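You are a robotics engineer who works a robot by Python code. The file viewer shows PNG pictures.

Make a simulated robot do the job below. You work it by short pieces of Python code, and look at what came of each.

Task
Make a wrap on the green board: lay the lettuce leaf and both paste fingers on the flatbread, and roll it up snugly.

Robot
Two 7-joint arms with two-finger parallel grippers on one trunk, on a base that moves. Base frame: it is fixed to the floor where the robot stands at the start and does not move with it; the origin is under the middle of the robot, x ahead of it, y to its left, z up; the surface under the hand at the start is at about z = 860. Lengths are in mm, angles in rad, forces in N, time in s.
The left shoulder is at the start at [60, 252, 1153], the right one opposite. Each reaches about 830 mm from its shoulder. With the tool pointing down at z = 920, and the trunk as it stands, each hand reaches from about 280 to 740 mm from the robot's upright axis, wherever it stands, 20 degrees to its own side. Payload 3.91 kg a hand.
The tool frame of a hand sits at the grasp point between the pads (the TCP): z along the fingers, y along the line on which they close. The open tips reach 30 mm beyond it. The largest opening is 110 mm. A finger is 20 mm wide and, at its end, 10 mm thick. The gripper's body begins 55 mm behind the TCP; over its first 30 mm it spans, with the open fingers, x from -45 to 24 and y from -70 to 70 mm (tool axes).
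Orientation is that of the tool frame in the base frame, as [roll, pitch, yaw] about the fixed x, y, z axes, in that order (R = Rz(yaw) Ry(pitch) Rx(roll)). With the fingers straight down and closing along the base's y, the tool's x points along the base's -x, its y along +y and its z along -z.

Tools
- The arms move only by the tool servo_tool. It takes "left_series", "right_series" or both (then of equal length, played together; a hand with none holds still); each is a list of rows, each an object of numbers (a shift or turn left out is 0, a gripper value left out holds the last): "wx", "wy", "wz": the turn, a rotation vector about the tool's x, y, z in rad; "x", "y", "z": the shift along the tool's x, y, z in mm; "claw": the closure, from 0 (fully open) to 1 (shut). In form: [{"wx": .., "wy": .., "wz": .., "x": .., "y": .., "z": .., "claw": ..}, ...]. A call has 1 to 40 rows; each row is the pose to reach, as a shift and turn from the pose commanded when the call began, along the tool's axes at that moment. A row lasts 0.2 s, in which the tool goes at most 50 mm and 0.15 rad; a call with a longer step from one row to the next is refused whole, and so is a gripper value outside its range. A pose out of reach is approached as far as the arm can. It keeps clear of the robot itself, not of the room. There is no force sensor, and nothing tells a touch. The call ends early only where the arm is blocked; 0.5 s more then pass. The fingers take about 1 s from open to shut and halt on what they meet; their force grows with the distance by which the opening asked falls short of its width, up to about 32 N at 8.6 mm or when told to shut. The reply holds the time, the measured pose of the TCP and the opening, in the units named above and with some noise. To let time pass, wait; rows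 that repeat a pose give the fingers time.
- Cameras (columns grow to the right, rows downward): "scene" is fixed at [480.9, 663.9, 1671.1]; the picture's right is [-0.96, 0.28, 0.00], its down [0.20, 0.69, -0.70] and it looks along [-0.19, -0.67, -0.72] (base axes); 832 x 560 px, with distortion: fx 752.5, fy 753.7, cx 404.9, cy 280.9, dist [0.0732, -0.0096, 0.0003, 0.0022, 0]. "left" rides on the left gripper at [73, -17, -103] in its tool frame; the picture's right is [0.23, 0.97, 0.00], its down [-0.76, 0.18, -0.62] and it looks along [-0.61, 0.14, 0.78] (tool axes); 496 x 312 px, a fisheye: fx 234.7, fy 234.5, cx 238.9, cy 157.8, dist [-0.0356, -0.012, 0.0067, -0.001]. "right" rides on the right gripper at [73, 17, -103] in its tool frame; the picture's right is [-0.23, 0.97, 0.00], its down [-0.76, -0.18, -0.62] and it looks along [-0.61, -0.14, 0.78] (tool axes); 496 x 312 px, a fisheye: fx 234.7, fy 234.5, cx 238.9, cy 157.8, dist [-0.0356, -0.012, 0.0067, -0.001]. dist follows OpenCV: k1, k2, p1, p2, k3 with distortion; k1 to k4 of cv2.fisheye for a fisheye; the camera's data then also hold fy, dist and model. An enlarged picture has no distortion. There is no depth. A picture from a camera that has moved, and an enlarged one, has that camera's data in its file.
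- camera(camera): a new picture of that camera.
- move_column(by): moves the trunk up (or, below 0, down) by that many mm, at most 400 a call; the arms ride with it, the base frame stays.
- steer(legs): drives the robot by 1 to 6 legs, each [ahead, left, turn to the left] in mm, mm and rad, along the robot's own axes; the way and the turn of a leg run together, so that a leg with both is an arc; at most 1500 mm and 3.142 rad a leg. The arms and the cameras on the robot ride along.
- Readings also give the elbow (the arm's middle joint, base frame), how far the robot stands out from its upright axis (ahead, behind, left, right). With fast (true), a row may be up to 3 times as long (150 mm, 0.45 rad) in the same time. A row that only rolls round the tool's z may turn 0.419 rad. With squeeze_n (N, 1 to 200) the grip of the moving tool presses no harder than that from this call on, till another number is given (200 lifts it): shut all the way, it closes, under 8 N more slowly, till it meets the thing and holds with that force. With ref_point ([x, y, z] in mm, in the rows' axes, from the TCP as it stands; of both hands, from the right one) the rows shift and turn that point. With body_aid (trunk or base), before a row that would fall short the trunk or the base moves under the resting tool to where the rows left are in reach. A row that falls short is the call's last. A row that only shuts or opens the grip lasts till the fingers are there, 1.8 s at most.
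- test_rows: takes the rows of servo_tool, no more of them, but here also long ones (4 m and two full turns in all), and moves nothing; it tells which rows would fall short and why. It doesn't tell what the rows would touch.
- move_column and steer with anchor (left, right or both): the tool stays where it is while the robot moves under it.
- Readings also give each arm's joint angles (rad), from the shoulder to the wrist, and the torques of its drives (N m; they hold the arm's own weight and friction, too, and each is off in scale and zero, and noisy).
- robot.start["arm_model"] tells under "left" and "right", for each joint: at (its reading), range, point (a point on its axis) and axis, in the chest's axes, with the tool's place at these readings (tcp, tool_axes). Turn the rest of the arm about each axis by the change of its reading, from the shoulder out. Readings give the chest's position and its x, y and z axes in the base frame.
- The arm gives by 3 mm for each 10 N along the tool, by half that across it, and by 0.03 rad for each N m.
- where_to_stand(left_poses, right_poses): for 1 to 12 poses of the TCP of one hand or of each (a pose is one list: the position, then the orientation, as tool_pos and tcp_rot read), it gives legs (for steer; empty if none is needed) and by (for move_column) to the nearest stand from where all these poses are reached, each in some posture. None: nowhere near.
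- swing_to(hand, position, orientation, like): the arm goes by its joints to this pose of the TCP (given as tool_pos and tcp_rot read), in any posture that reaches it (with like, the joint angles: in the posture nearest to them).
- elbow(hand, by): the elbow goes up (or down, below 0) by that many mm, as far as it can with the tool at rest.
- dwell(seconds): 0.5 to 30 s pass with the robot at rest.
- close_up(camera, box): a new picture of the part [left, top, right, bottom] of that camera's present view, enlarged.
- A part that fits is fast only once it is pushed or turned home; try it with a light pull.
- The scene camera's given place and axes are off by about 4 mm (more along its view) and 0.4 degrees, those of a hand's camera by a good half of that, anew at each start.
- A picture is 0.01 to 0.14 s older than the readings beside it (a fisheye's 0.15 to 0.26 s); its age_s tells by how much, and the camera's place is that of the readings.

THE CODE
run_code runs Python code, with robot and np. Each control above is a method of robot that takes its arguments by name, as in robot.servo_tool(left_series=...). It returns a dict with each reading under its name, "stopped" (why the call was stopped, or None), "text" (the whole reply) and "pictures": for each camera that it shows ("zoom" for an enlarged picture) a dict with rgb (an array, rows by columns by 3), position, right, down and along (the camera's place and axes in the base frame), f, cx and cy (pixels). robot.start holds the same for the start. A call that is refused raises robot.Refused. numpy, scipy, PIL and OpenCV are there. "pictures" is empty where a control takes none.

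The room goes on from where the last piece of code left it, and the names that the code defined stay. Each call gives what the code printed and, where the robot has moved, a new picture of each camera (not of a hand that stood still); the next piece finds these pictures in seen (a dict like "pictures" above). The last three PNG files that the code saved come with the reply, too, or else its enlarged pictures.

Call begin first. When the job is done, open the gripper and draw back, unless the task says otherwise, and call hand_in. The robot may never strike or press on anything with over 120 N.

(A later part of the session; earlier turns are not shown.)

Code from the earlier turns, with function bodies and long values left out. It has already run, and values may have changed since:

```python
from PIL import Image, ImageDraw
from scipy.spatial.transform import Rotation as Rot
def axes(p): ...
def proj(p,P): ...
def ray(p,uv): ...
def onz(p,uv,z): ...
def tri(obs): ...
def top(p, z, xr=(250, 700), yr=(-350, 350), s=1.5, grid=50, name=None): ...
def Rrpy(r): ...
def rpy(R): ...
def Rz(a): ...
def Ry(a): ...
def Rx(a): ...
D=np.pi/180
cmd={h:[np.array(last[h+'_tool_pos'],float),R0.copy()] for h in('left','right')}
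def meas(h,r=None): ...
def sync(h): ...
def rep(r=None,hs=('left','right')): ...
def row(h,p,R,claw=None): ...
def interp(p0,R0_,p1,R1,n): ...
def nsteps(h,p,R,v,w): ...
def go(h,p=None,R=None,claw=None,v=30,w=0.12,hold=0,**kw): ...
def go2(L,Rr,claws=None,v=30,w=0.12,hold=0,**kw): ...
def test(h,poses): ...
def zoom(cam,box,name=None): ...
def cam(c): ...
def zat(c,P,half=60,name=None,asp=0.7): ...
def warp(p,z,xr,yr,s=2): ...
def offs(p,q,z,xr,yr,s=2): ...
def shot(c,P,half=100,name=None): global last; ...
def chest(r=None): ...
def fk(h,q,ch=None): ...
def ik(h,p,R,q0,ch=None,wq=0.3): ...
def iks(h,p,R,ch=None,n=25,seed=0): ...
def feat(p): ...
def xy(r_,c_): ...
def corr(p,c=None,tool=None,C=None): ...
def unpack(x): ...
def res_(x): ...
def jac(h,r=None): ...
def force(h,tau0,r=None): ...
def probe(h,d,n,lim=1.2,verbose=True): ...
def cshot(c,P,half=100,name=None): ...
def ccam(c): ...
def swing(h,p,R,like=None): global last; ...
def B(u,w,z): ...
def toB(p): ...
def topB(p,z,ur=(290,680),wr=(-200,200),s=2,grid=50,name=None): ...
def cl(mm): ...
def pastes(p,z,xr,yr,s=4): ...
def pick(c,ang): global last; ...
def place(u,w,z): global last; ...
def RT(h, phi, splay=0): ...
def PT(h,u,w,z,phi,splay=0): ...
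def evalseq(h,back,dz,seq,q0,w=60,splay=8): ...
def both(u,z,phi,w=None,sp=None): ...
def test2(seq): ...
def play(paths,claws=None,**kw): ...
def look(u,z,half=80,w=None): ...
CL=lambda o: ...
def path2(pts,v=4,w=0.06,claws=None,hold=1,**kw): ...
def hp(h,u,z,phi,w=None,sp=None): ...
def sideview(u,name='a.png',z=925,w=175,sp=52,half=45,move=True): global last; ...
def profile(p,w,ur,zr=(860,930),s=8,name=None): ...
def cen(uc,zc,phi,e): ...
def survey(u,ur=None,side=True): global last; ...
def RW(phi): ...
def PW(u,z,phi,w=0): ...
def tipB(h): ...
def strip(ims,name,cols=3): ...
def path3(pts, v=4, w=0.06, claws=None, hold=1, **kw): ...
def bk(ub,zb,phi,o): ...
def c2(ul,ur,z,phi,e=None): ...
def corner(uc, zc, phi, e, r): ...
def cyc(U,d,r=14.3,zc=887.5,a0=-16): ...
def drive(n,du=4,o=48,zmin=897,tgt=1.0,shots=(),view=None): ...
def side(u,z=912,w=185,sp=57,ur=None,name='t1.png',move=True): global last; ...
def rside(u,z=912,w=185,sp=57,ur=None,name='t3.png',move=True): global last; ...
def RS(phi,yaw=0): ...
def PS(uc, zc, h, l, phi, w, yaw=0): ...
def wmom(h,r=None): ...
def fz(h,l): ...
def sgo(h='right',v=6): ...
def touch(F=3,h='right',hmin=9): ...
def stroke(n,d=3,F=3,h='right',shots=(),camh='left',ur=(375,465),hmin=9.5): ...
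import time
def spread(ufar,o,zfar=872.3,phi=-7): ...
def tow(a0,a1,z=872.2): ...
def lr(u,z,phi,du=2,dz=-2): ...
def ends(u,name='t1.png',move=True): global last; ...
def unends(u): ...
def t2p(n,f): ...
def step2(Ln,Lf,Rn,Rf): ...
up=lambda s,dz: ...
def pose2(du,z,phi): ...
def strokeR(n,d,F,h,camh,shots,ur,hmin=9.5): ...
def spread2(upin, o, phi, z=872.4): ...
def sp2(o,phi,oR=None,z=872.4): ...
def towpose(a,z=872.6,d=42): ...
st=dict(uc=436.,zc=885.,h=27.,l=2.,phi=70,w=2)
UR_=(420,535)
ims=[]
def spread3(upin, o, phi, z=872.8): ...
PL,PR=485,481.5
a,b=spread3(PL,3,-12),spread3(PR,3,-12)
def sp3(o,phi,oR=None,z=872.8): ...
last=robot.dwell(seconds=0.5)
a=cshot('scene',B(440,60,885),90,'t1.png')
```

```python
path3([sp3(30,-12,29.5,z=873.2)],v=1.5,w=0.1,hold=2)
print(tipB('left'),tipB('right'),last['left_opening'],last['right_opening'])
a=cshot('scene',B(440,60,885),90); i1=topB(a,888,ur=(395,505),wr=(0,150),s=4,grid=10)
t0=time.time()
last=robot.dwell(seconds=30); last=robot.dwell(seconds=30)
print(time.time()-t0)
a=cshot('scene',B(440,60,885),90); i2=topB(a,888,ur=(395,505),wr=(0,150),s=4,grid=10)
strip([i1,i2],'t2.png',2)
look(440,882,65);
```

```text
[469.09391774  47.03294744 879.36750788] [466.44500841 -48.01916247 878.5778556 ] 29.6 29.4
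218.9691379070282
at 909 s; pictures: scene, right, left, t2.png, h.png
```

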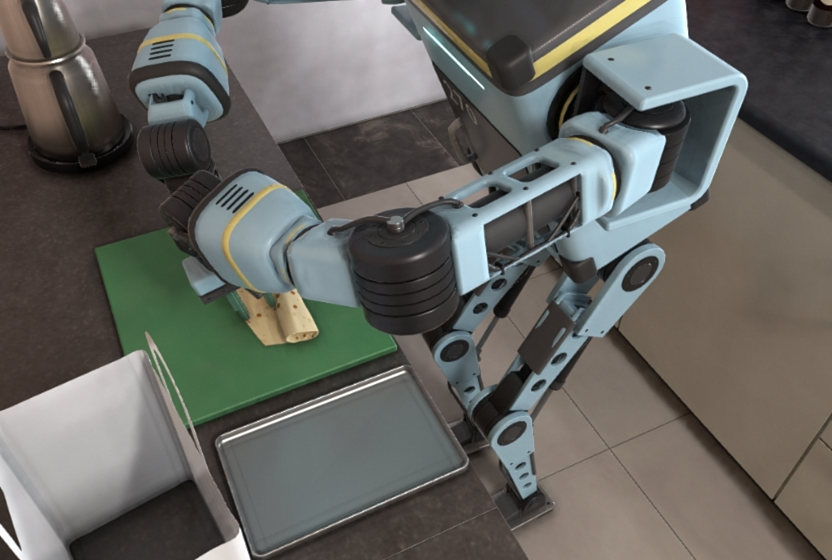

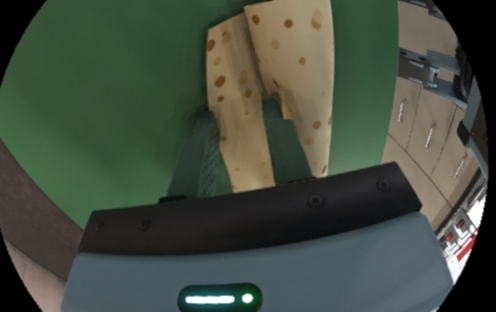

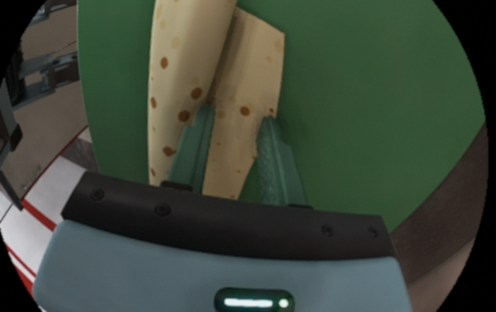

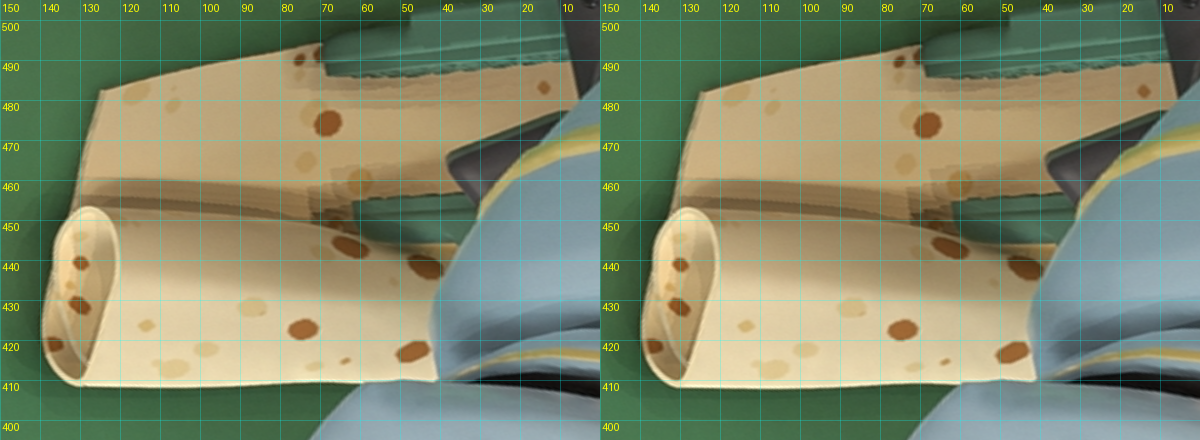

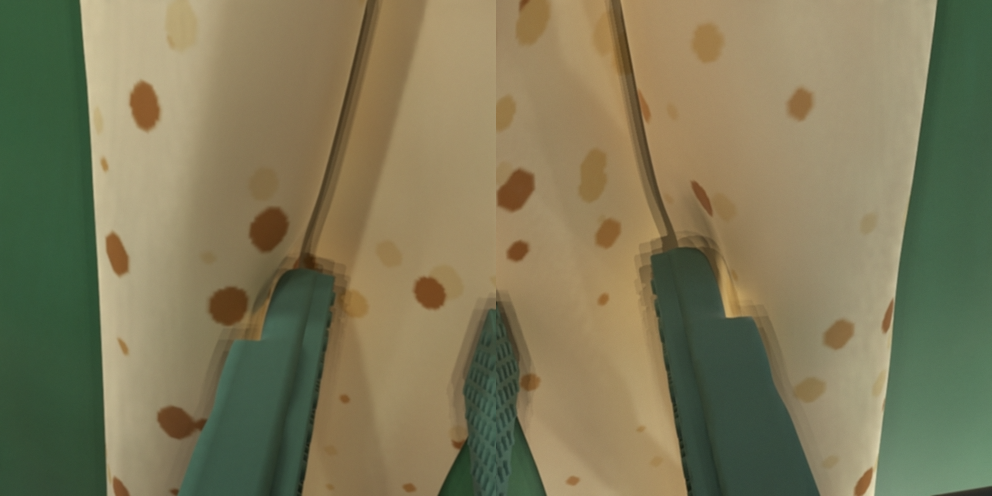

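```python
path3([sp3(19,-12,18.5,z=873.6)],v=1.8,w=0.1,hold=1)
a,b,_=sp3(19,-12,18.5,z=873.6)
path3([((a[0]+2,890,-12),(b[0]+2,890,-12)),((a[0]+6,945,-5),(b[0]+6,945,-5))],v=8)
ends(435)
a=cshot('scene',B(445,0,880),140,'t3.png')
topB(a,886,ur=(390,510),wr=(-150,150),s=3.3,grid=10,name='t2.png');
```

```text
at 919 s; pictures: scene, right, left, t1.png, t3.png, t2.png
```

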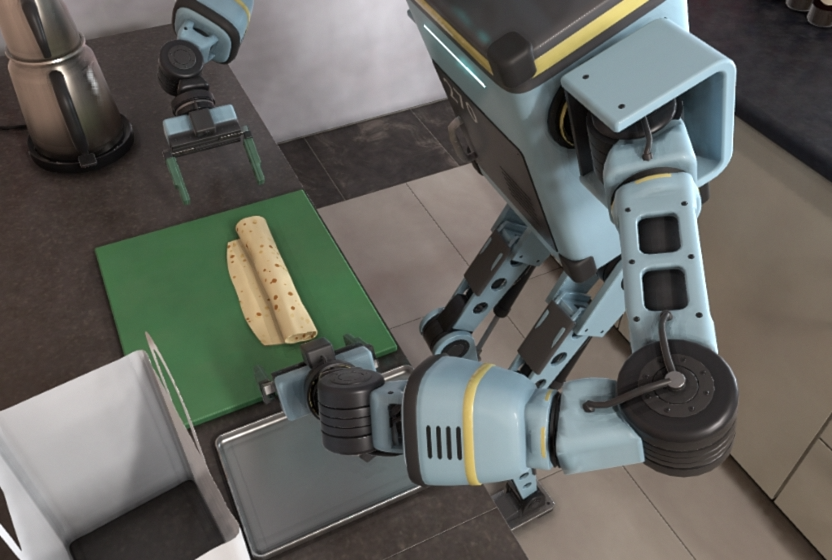

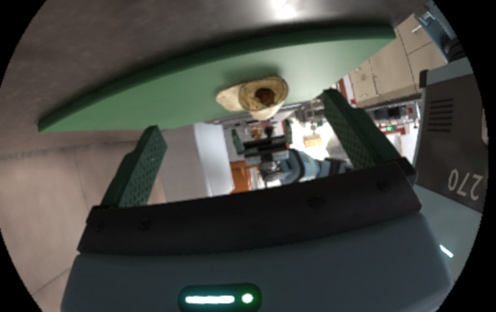

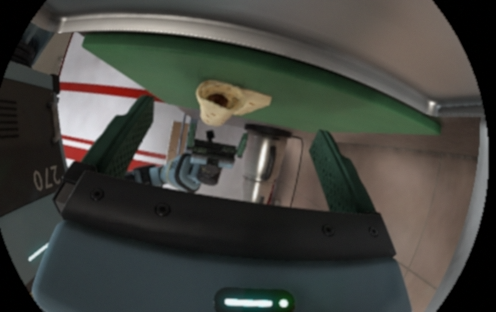

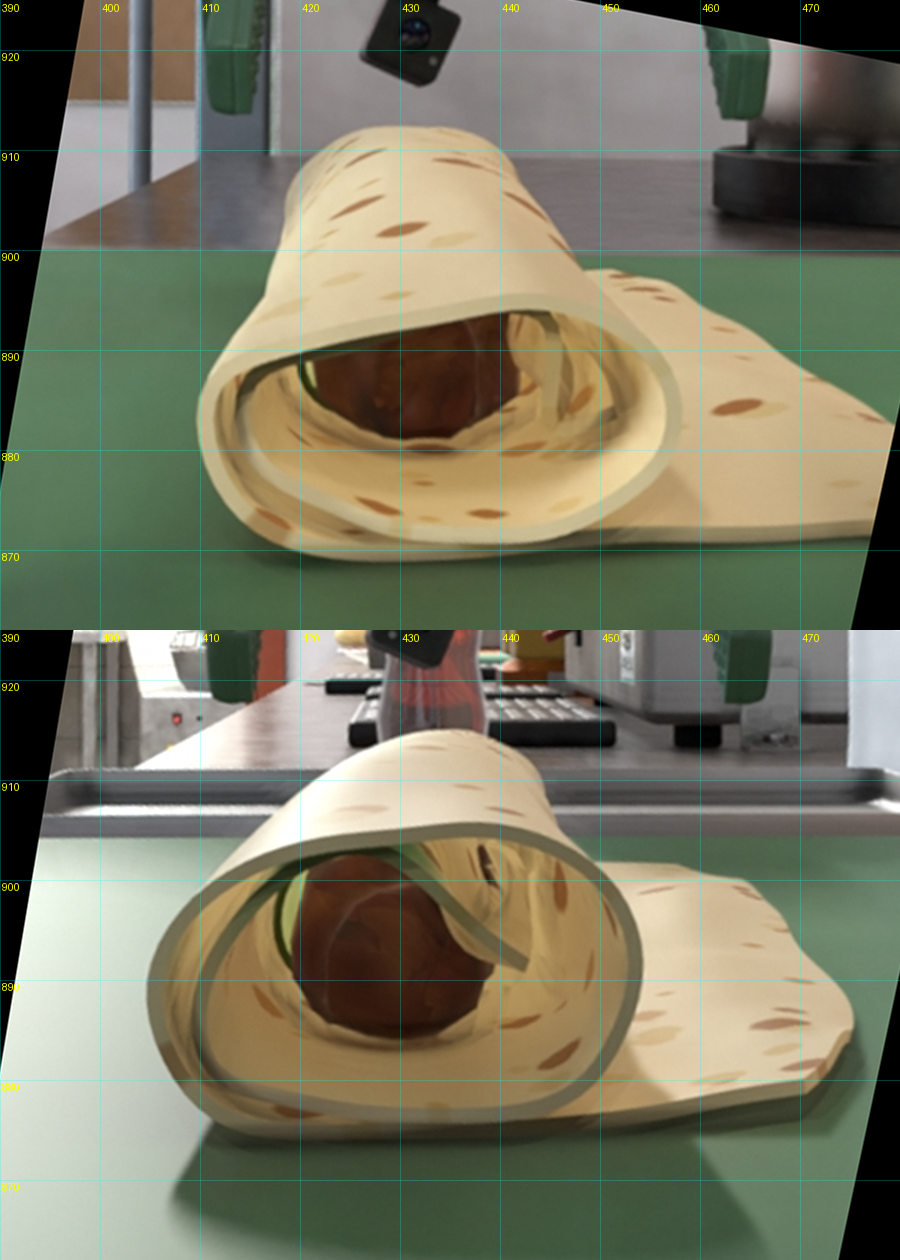

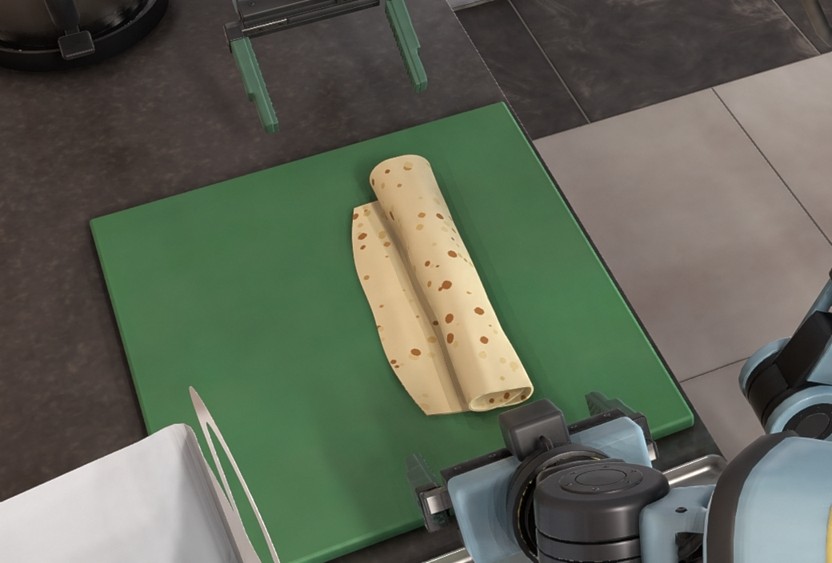

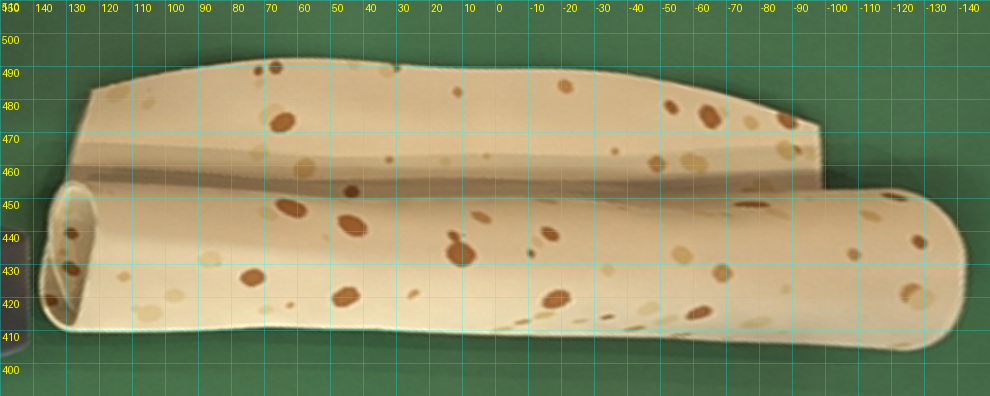

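```python
def rp(uc,zc,phi,o,e=6,zmin=876.3):
    s,c=np.sin(phi*D),np.cos(phi*D)
    lo=zc-e*c-(o/2+2)*abs(s)
    if lo<zmin: e-= (zmin-lo)/c
    return (uc+e*s,zc-e*c,phi)
UC={'left':431.,'right':429.}
def mv1(h,pts,v=2.5,w=0.08,sq=200):
    P=[];C=[];cur=tuple(cmd[h]);oc=last[h+'_opening']
    for s,o in pts:
        T=hp(h,*s)
        n=max(1,int(np.ceil(np.linalg.norm(T[0]-cur[0])/v)),int(np.ceil(Rot.from_matrix(cur[1].T@T[1]).magnitude()/w)))
        P+=interp(*cur,*T,n);cur=T
        C+=[cl(o)]*n
    P+=[P[-1]];C+=[C[-1]]
    return play({h:P},{h:C},squeeze_n=sq)
def state(tag=''):
    print(tag,tipB('left').round(1),tipB('right').round(1),last['left_opening'],last['right_opening'])
def endview(u):
    a=cshot('scene',B(u,100,888),55); return profile(a,118,(u-45,u+65),zr=(865,925),s=5)
unends(435)
a,b=rp(UC['left'],889,16,54),rp(UC['right'],889,16,54)
go2(hp('left',a[0]-12,a[1]+50,16),hp('right',b[0]-12,b[1]+50,16),claws={'left':cl(54),'right':cl(54)},v=20,w=0.1,hold=2,squeeze_n=200)
path3([((a[0]-3,a[1]+12,16),(b[0]-3,b[1]+12,16))],v=8); path3([(a,b)],v=3)
state('open')
a,b=rp(UC['left'],889,16,36),rp(UC['right'],889,16,36)
path3([(a,b,(42,42))],v=1,squeeze_n=1.5)
go2(tuple(cmd['left']),tuple(cmd['right']),claws={'left':cl(28),'right':cl(28)},hold=6,squeeze_n=1.5)
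state('shut'); ims=[endview(435)]
seq=[]
for k,phi in enumerate(np.linspace(16,-28,5)[1:]):
    du=(k+1)*2.0; zc=889+(k+1)*0.5
    seq.append((rp(UC['left']+du,zc,phi,36),rp(UC['right']+du,zc,phi,36)))
path3(seq,v=2.5,w=0.06)
for h in UC: UC[h]+=8
last=robot.dwell(seconds=0.5)
state('turned'); ims.append(endview(435)); strip(ims,'t2.png',2)
look(445,885,70);
```

```text
open [429.3  46.3 884.1] [430.2 -48.2 884.9] 54.3 53.8
shut [430.8  46.4 884.8] [430.3 -47.9 882.4] 35.8 32.5
turned [435.   45.9 887.1] [433.3 -47.2 886.6] 36.7 32.7
at 933 s; pictures: scene, right, left, t2.png, h.png
```

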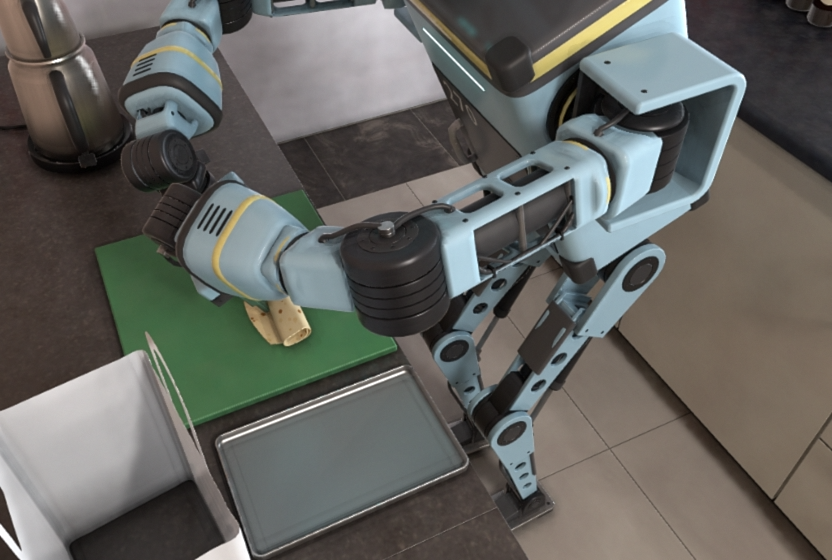

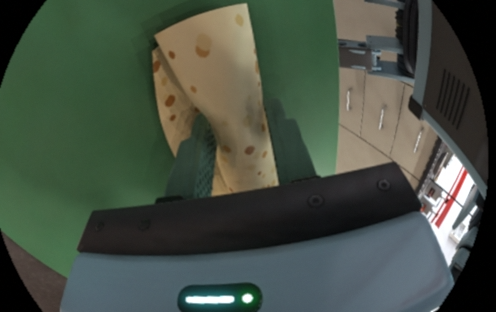

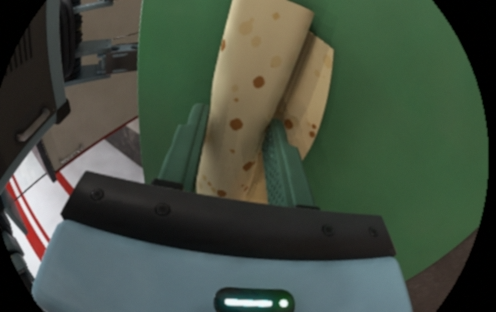

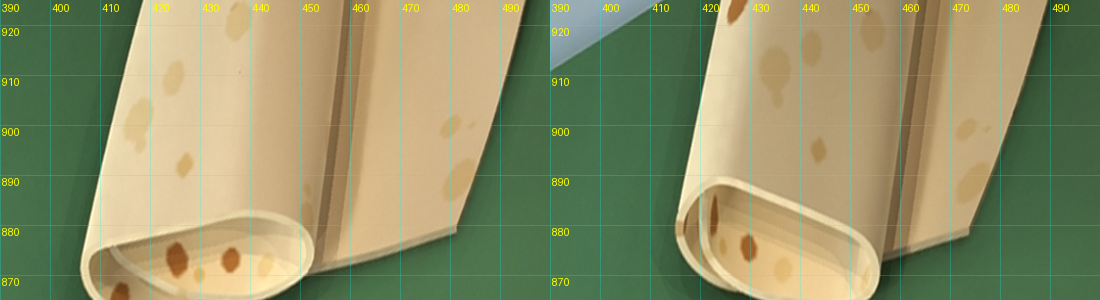

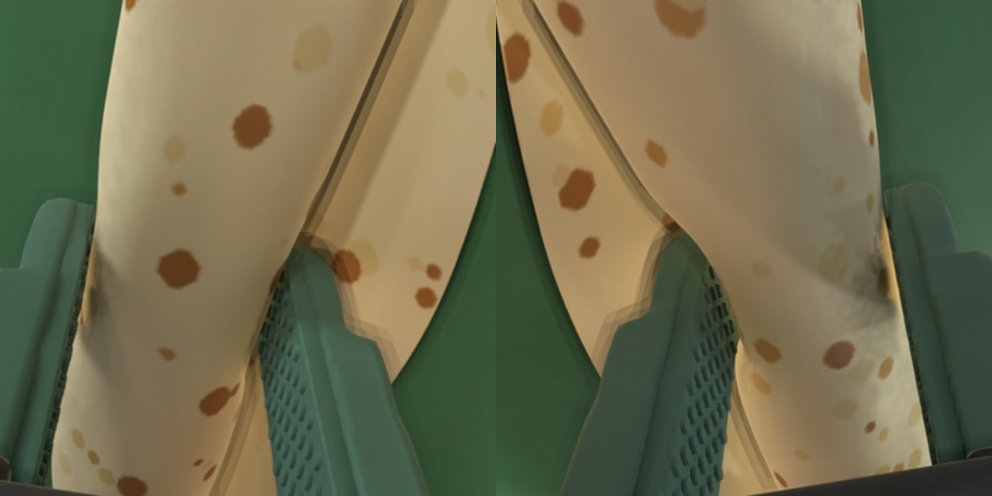

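```python
def mv1(h,pts,v=2.5,w=0.08,sq=200):
    P=[];C=[];cur=tuple(cmd[h]);oc=last[h+'_opening']
    for s,o in pts:
        T=hp(h,*s)
        n=max(1,int(np.ceil(np.linalg.norm(T[0]-cur[0])/v)),int(np.ceil(Rot.from_matrix(cur[1].T@T[1]).magnitude()/w)))
        if abs(o-oc)>3: n=max(n,int(abs(o-oc)/4.5))
        P+=interp(*cur,*T,n);cur=T
        C+=[cl(x) for x in np.linspace(oc,o,n+1)[1:]];oc=o
    P+=[P[-1]];C+=[C[-1]]
    return play({h:P},{h:C},squeeze_n=sq)
def regrip(h,phi0=-28,phi1=16,zc=889.5):
    u=UC[h]
    mv1(h,[(rp(u+1,891,phi0,50,zmin=877),50)],v=2.5)
    mv1(h,[(rp(u,890,phi0*0.6,55,zmin=877),55),(rp(u,890,0,55,e=8,zmin=877),55),(rp(u,zc,phi1,55),55)],v=4,w=0.1)
    mv1(h,[(rp(u,zc,phi1,40),42)],v=1.5,sq=1.5)
    go(h,*cmd[h],claw=cl(28),hold=6,squeeze_n=1.5)
def endview(u):
    a=cshot('scene',B(u,100,888),55); return profile(a,127,(u-40,u+50),zr=(862,925),s=5)
ims=[endview(440)]
regrip('right'); state('R'); ims.append(endview(440))
regrip('left'); state('L'); ims.append(endview(440))
strip(ims,'t2.png',3)
look(445,885,70);
```

```text
R [434.8  45.6 886.9] [438.5 -47.5 885.1] 36.3 34.2
L [438.4  48.2 884.1] [438.7 -47.2 884.9] 33.9 34.2
at 946 s; pictures: scene, right, left, t2.png, h.png
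```

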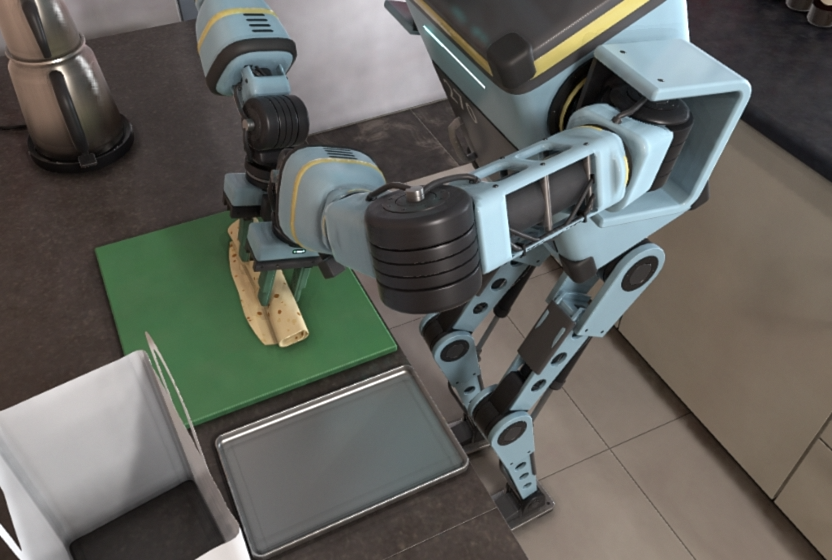

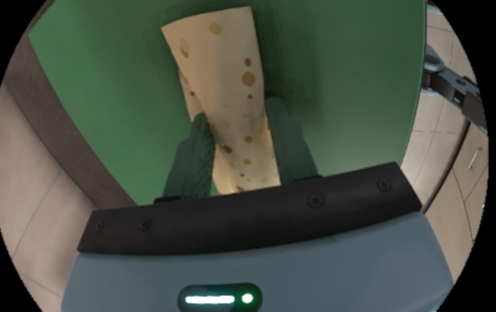

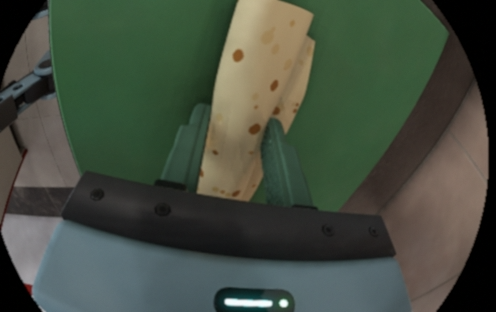

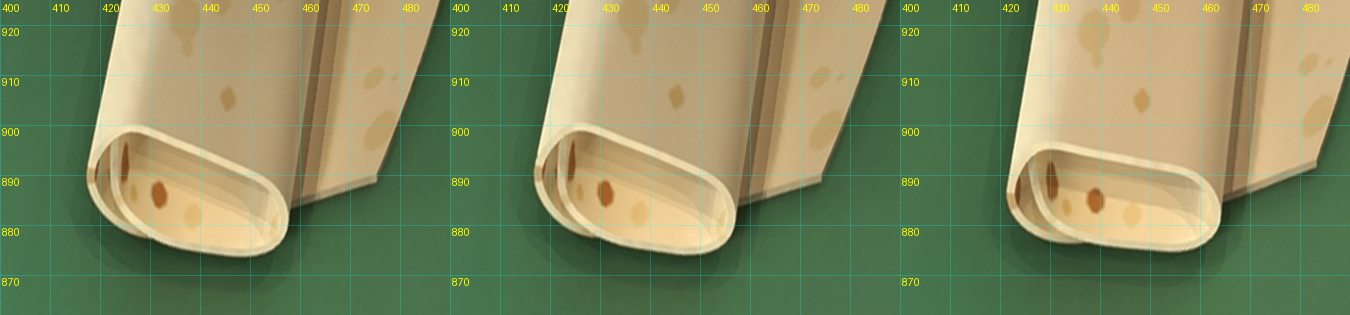

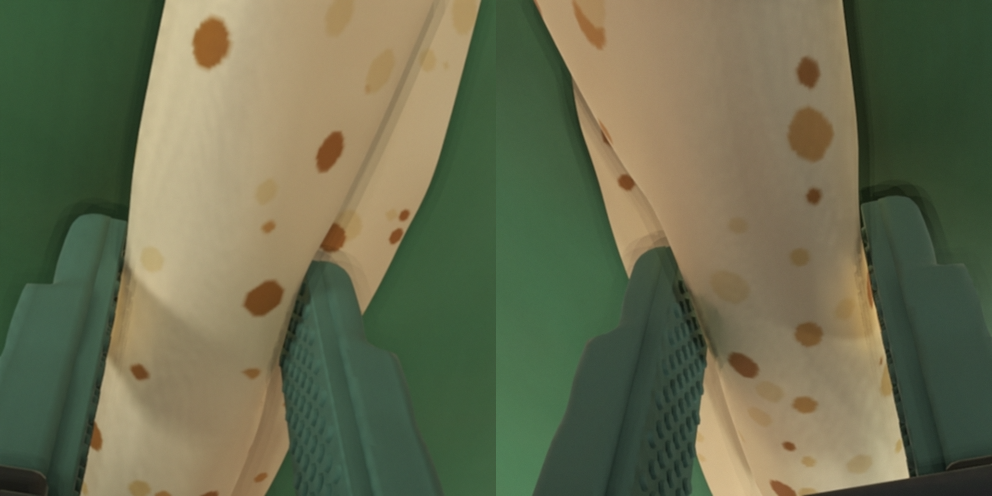

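```python
def turn(phi0=16,phi1=-28,adv=8,z0=889.5,z1=891,o=35):
    seq=[]
    for t in np.linspace(0,1,5)[1:]:
        phi=phi0+(phi1-phi0)*t;zc=z0+(z1-z0)*t
        seq.append((rp(UC['left']+adv*t,zc,phi,o),rp(UC['right']+adv*t,zc,phi,o)))
    path3(seq,v=2.5,w=0.06)
    for h in UC: UC[h]+=adv
turn(); state('turned'); ims=[endview(448)]
regrip('right'); state('R'); ims.append(endview(448))
regrip('left'); state('L'); ims.append(endview(448))
strip(ims,'t2.png',3)
look(452,885,70)
a=cshot('scene',B(455,0,880),140,'t3.png')
```

```text
turned [443.8  47.1 887.1] [441.4 -48.4 887.2] 34.5 34.1
R [443.3  46.8 886.6] [447.5 -47.7 886.2] 34.5 30.8
L [447.4  47.8 883.3] [446.5 -48.6 885.5] 34.6 30.9
at 963 s; pictures: scene, right, left, t2.png, h.png, t3.png
```

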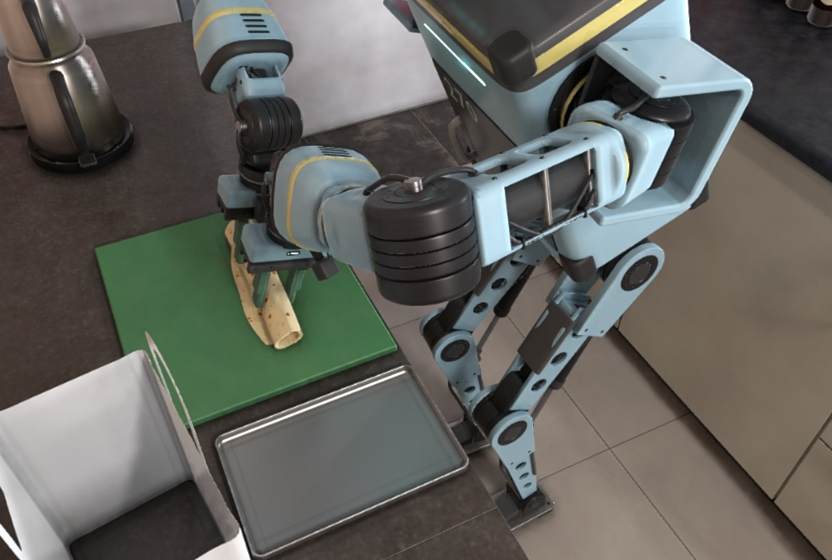

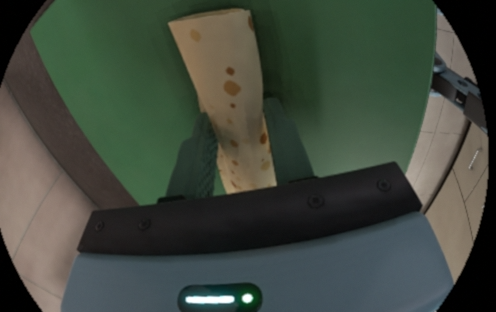

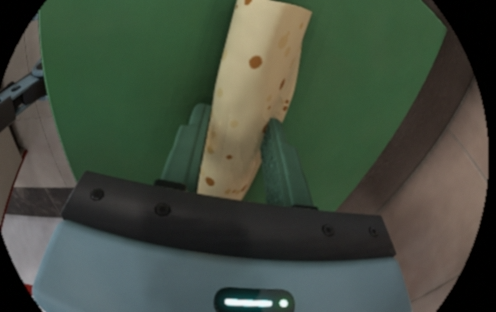

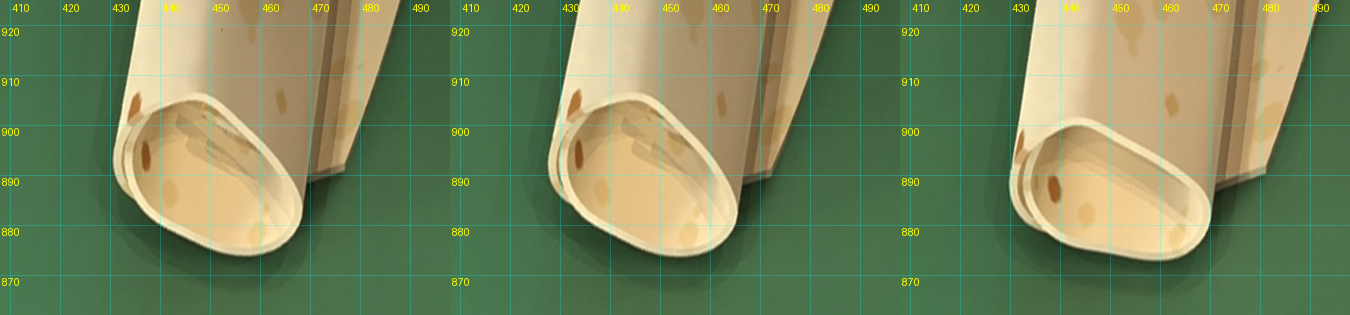

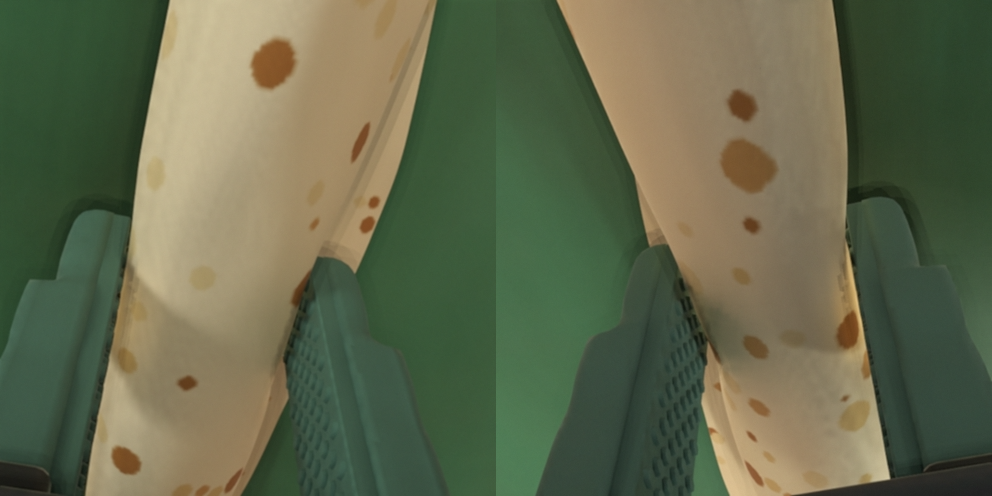

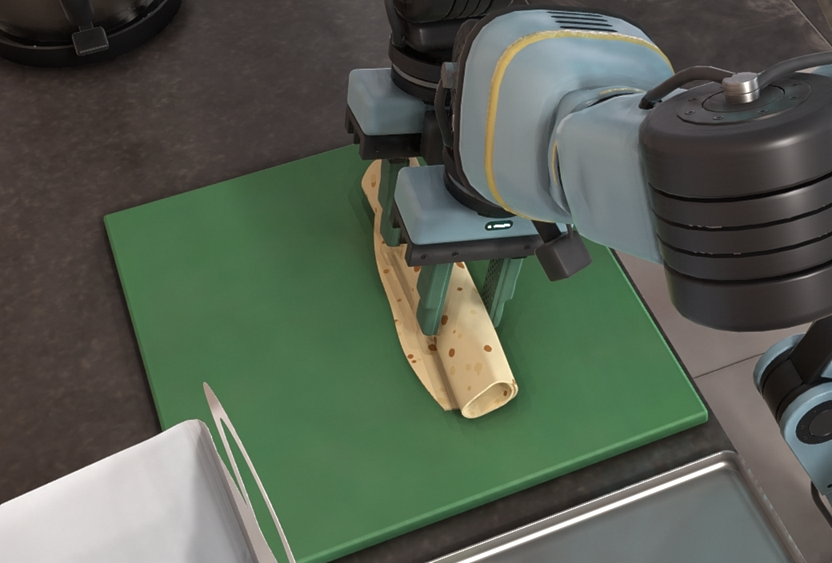

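```python
turn(); state('turned'); ims=[endview(456)]
regrip('right'); state('R'); ims.append(endview(456))
regrip('left'); state('L'); ims.append(endview(456))
strip(ims,'t2.png',3)
look(458,885,70)
a=cshot('scene',B(460,0,880),140,'t3.png')
```

```text
turned [451.   47.1 887.5] [448.6 -47.1 886.3] 34.6 30.9
R [450.9  47.2 887.4] [454.6 -48.8 885.3] 33.3 33.5
L [455.7  48.1 882.9] [454.7 -48.8 885.2] 32.8 33.2
at 981 s; pictures: scene, right, left, t2.png, h.png, t3.png
```

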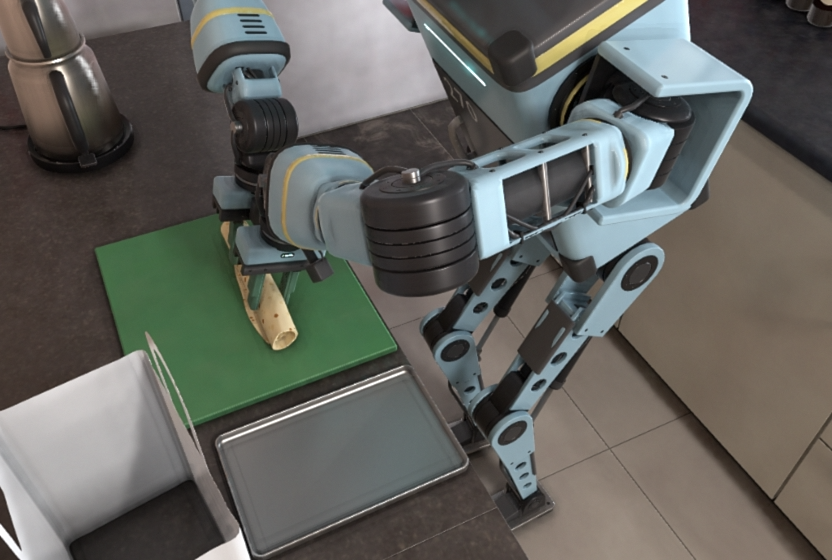

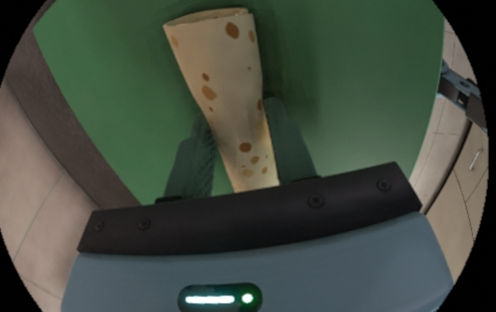

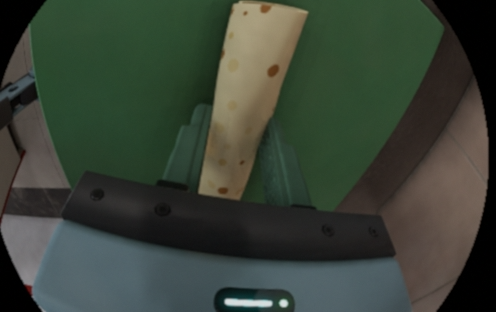

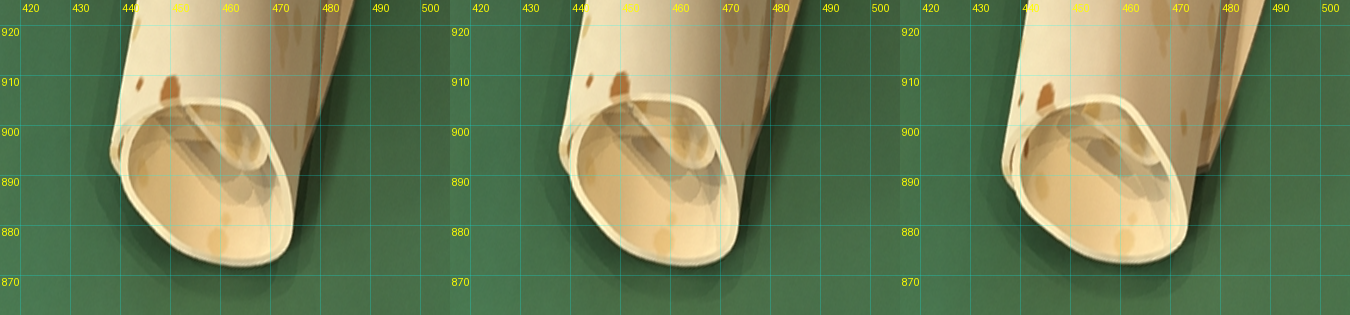

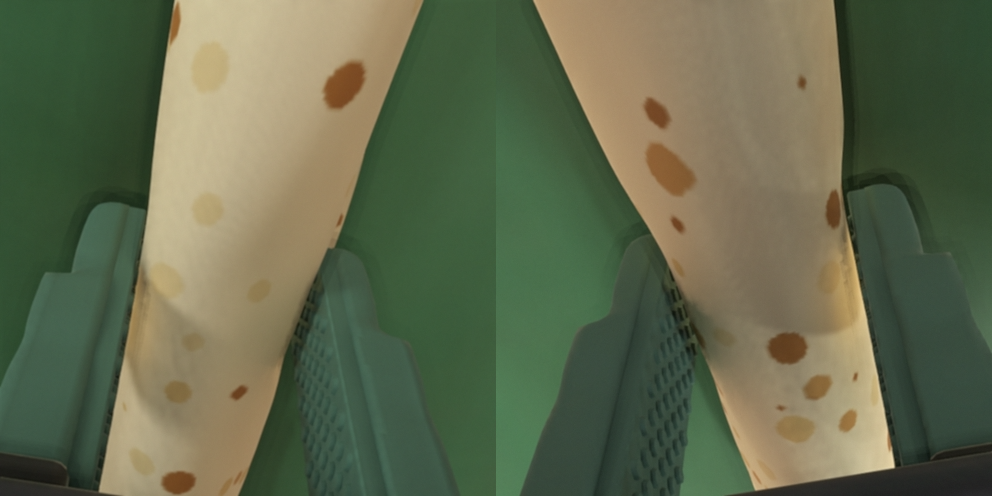

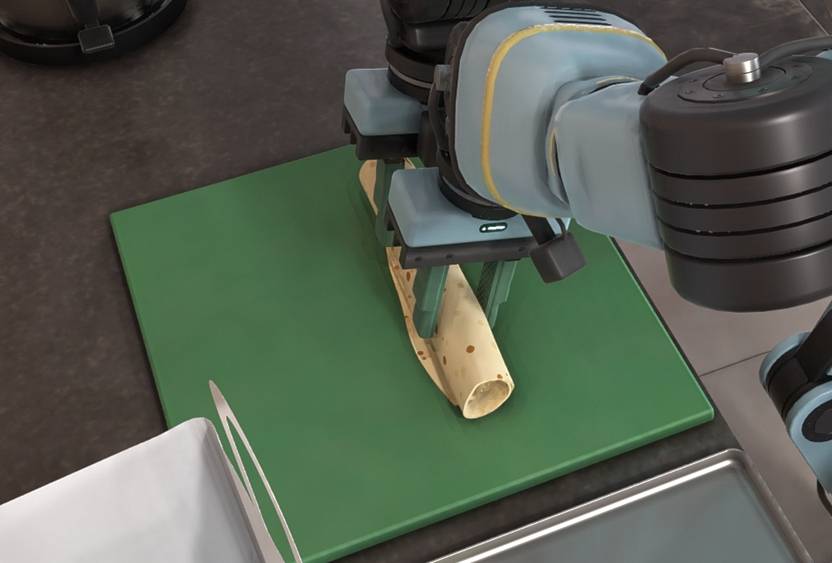

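```python
def turn2(p0,p1,adv=(8,8),z0=889.5,z1=891,o=35):
    seq=[]
    for t in np.linspace(0,1,5)[1:]:
        zc=z0+(z1-z0)*t
        seq.append(tuple(rp(UC[h]+adv[i]*t,zc,p0[i]+(p1[i]-p0[i])*t,o) for i,h in enumerate(('left','right'))))
    path3(seq,v=2.5,w=0.06)
    for i,h in enumerate(('left','right')): UC[h]+=adv[i]
turn2((16,16),(-32,-22),(9,8)); state('turned'); ims=[endview(464)]
regrip('right',-22); state('R'); ims.append(endview(464))
regrip('left',-32); state('L'); ims.append(endview(464))
strip(ims,'t2.png',3)
a=cshot('left',B(464,60,885),95);b=cshot('right',B(464,-60,885),95)
Image.fromarray(np.hstack([a['rgb'],b['rgb']])).save('h.png')
a=cshot('scene',B(465,0,880),140,'t3.png')
```

```text
turned [459.   48.7 886.8] [459.7 -47.  886.7] 31.4 30.7
R [459.1  48.6 886.8] [461.7 -48.2 885.6] 31.5 35.9
L [464.2  49.2 884.9] [462.2 -48.2 885.6] 31.0 33.8
at 1000 s; pictures: scene, right, left, t2.png, h.png, t3.png
```

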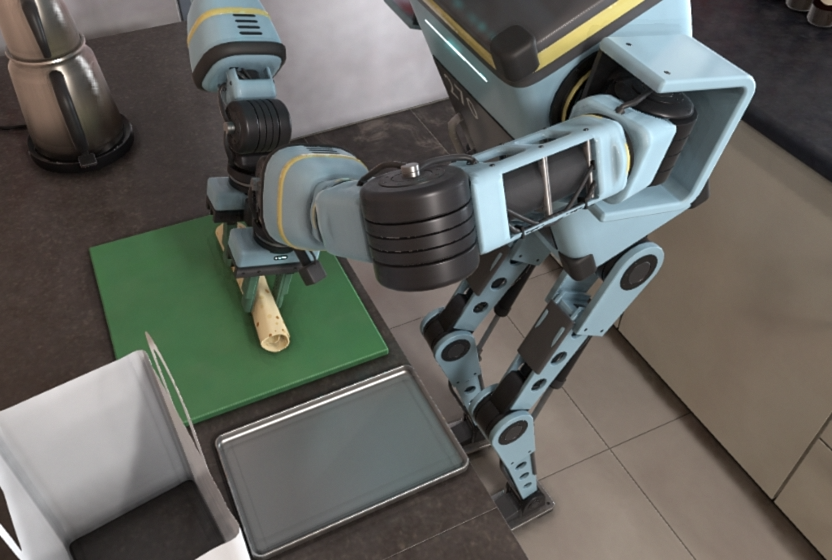

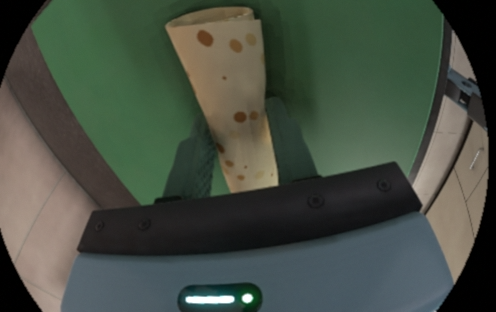

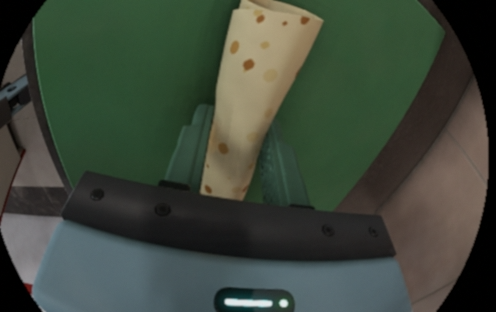

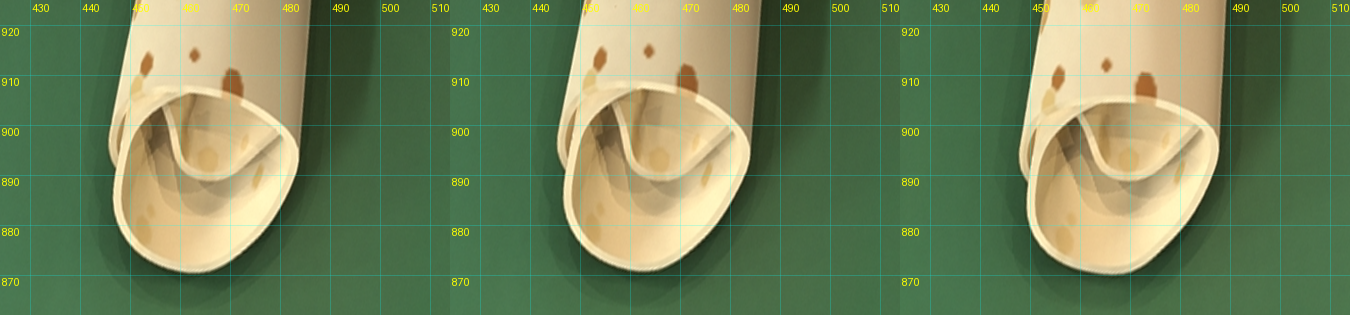

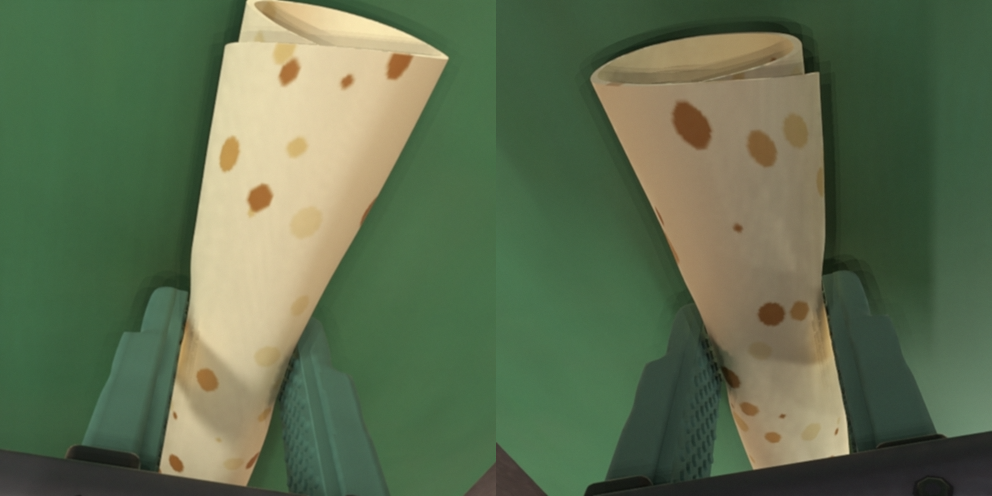

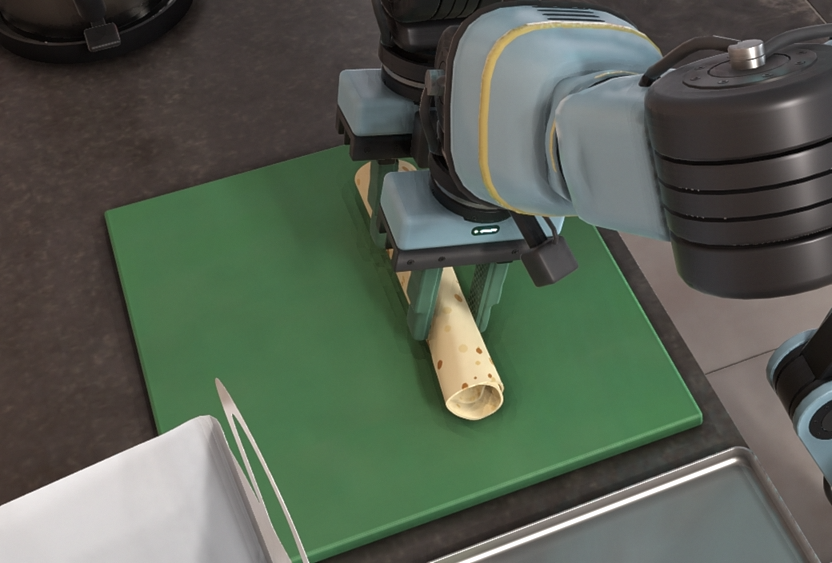

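```python
a=cshot('scene',B(490,0,872),260)
topB(a,872,ur=(290,700),wr=(-220,220),s=2,grid=20,name='t2.png')
a=cshot('scene',B(470,0,880),70,'t1.png')
topB(a,873.5,ur=(430,510),wr=(-100,140),s=4,grid=10,name='t3.png');print(UC)
```

```text
{'left': 464.0, 'right': 461.0}
at 1000 s; pictures: t2.png, t1.png, t3.png
```

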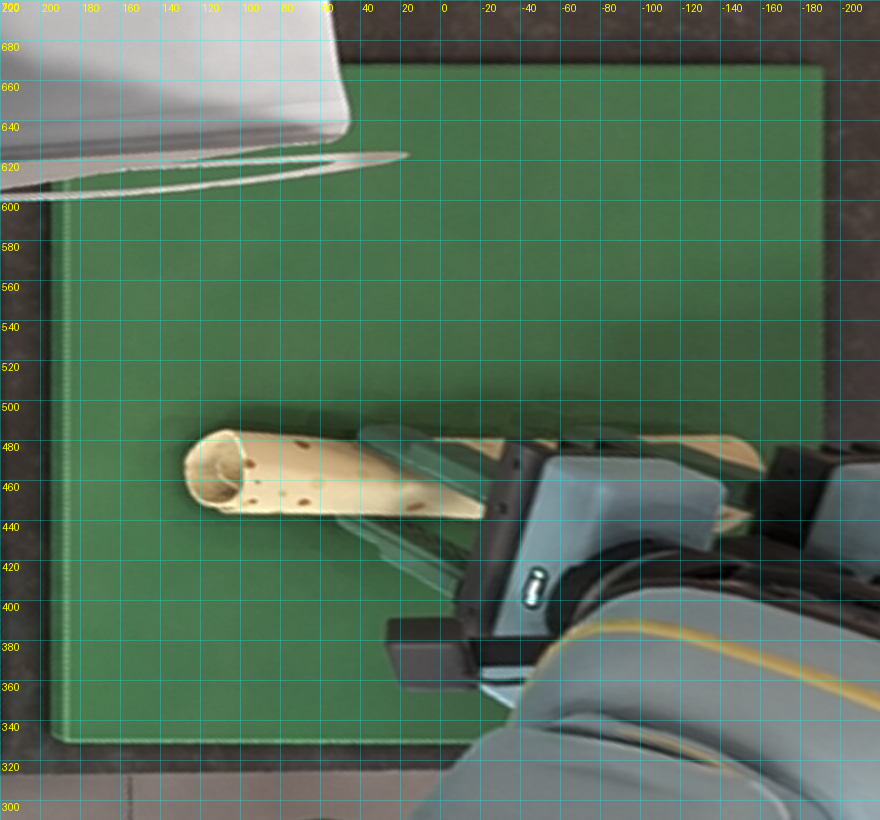

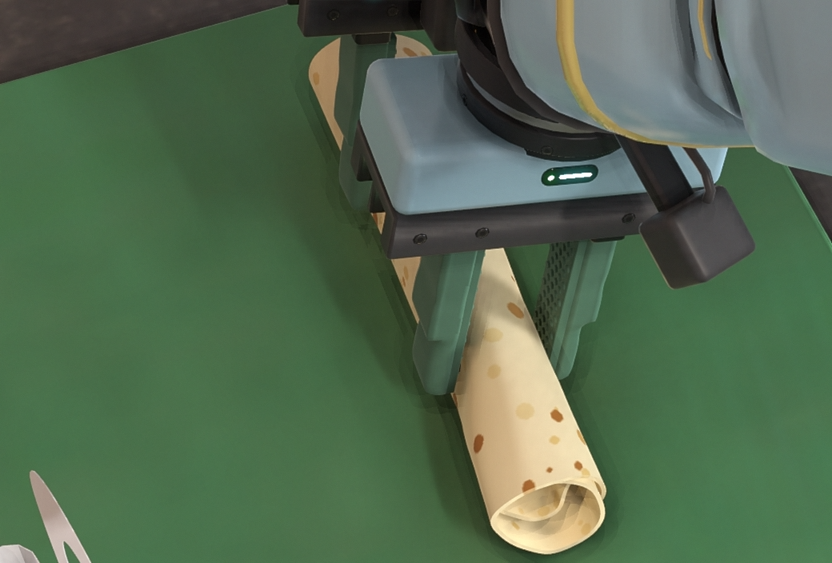

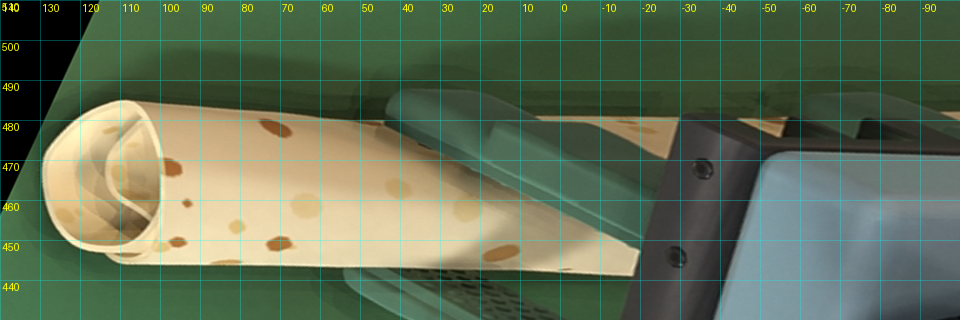

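```python
turn2((16,16),(-14,0),(7,6),z0=889.5,z1=889.5); state('turned'); ims=[endview(470)]
a,b=rp(UC['left'],889.5,-14,44,zmin=878),rp(UC['right'],889.5,0,44,zmin=878)
path3([(a,b,(38,40))],v=0.4,hold=2,squeeze_n=200); ims.append(endview(470))
path3([(a,b,(45,47))],v=1,hold=3); ims.append(endview(470))
a,b=rp(UC['left'],890,-12,56,zmin=878.5),rp(UC['right'],890,0,56,zmin=878.5)
path3([(a,b,(54,56))],v=1,hold=3)
last=robot.dwell(seconds=1.5); ims.append(endview(470)); state('open')
strip(ims,'t2.png',2)
a=cshot('left',B(470,60,885),95);b=cshot('right',B(468,-60,885),95)
Image.fromarray(np.hstack([a['rgb'],b['rgb']])).save('h.png')
```

```text
turned [467.9  48.9 883.3] [468.8 -48.6 884.3] 31.1 33.8
open [469.3  47.5 884. ] [466.4 -48.6 883.9] 54.2 55.8
at 1008 s; pictures: scene, right, left, t2.png, h.png
```

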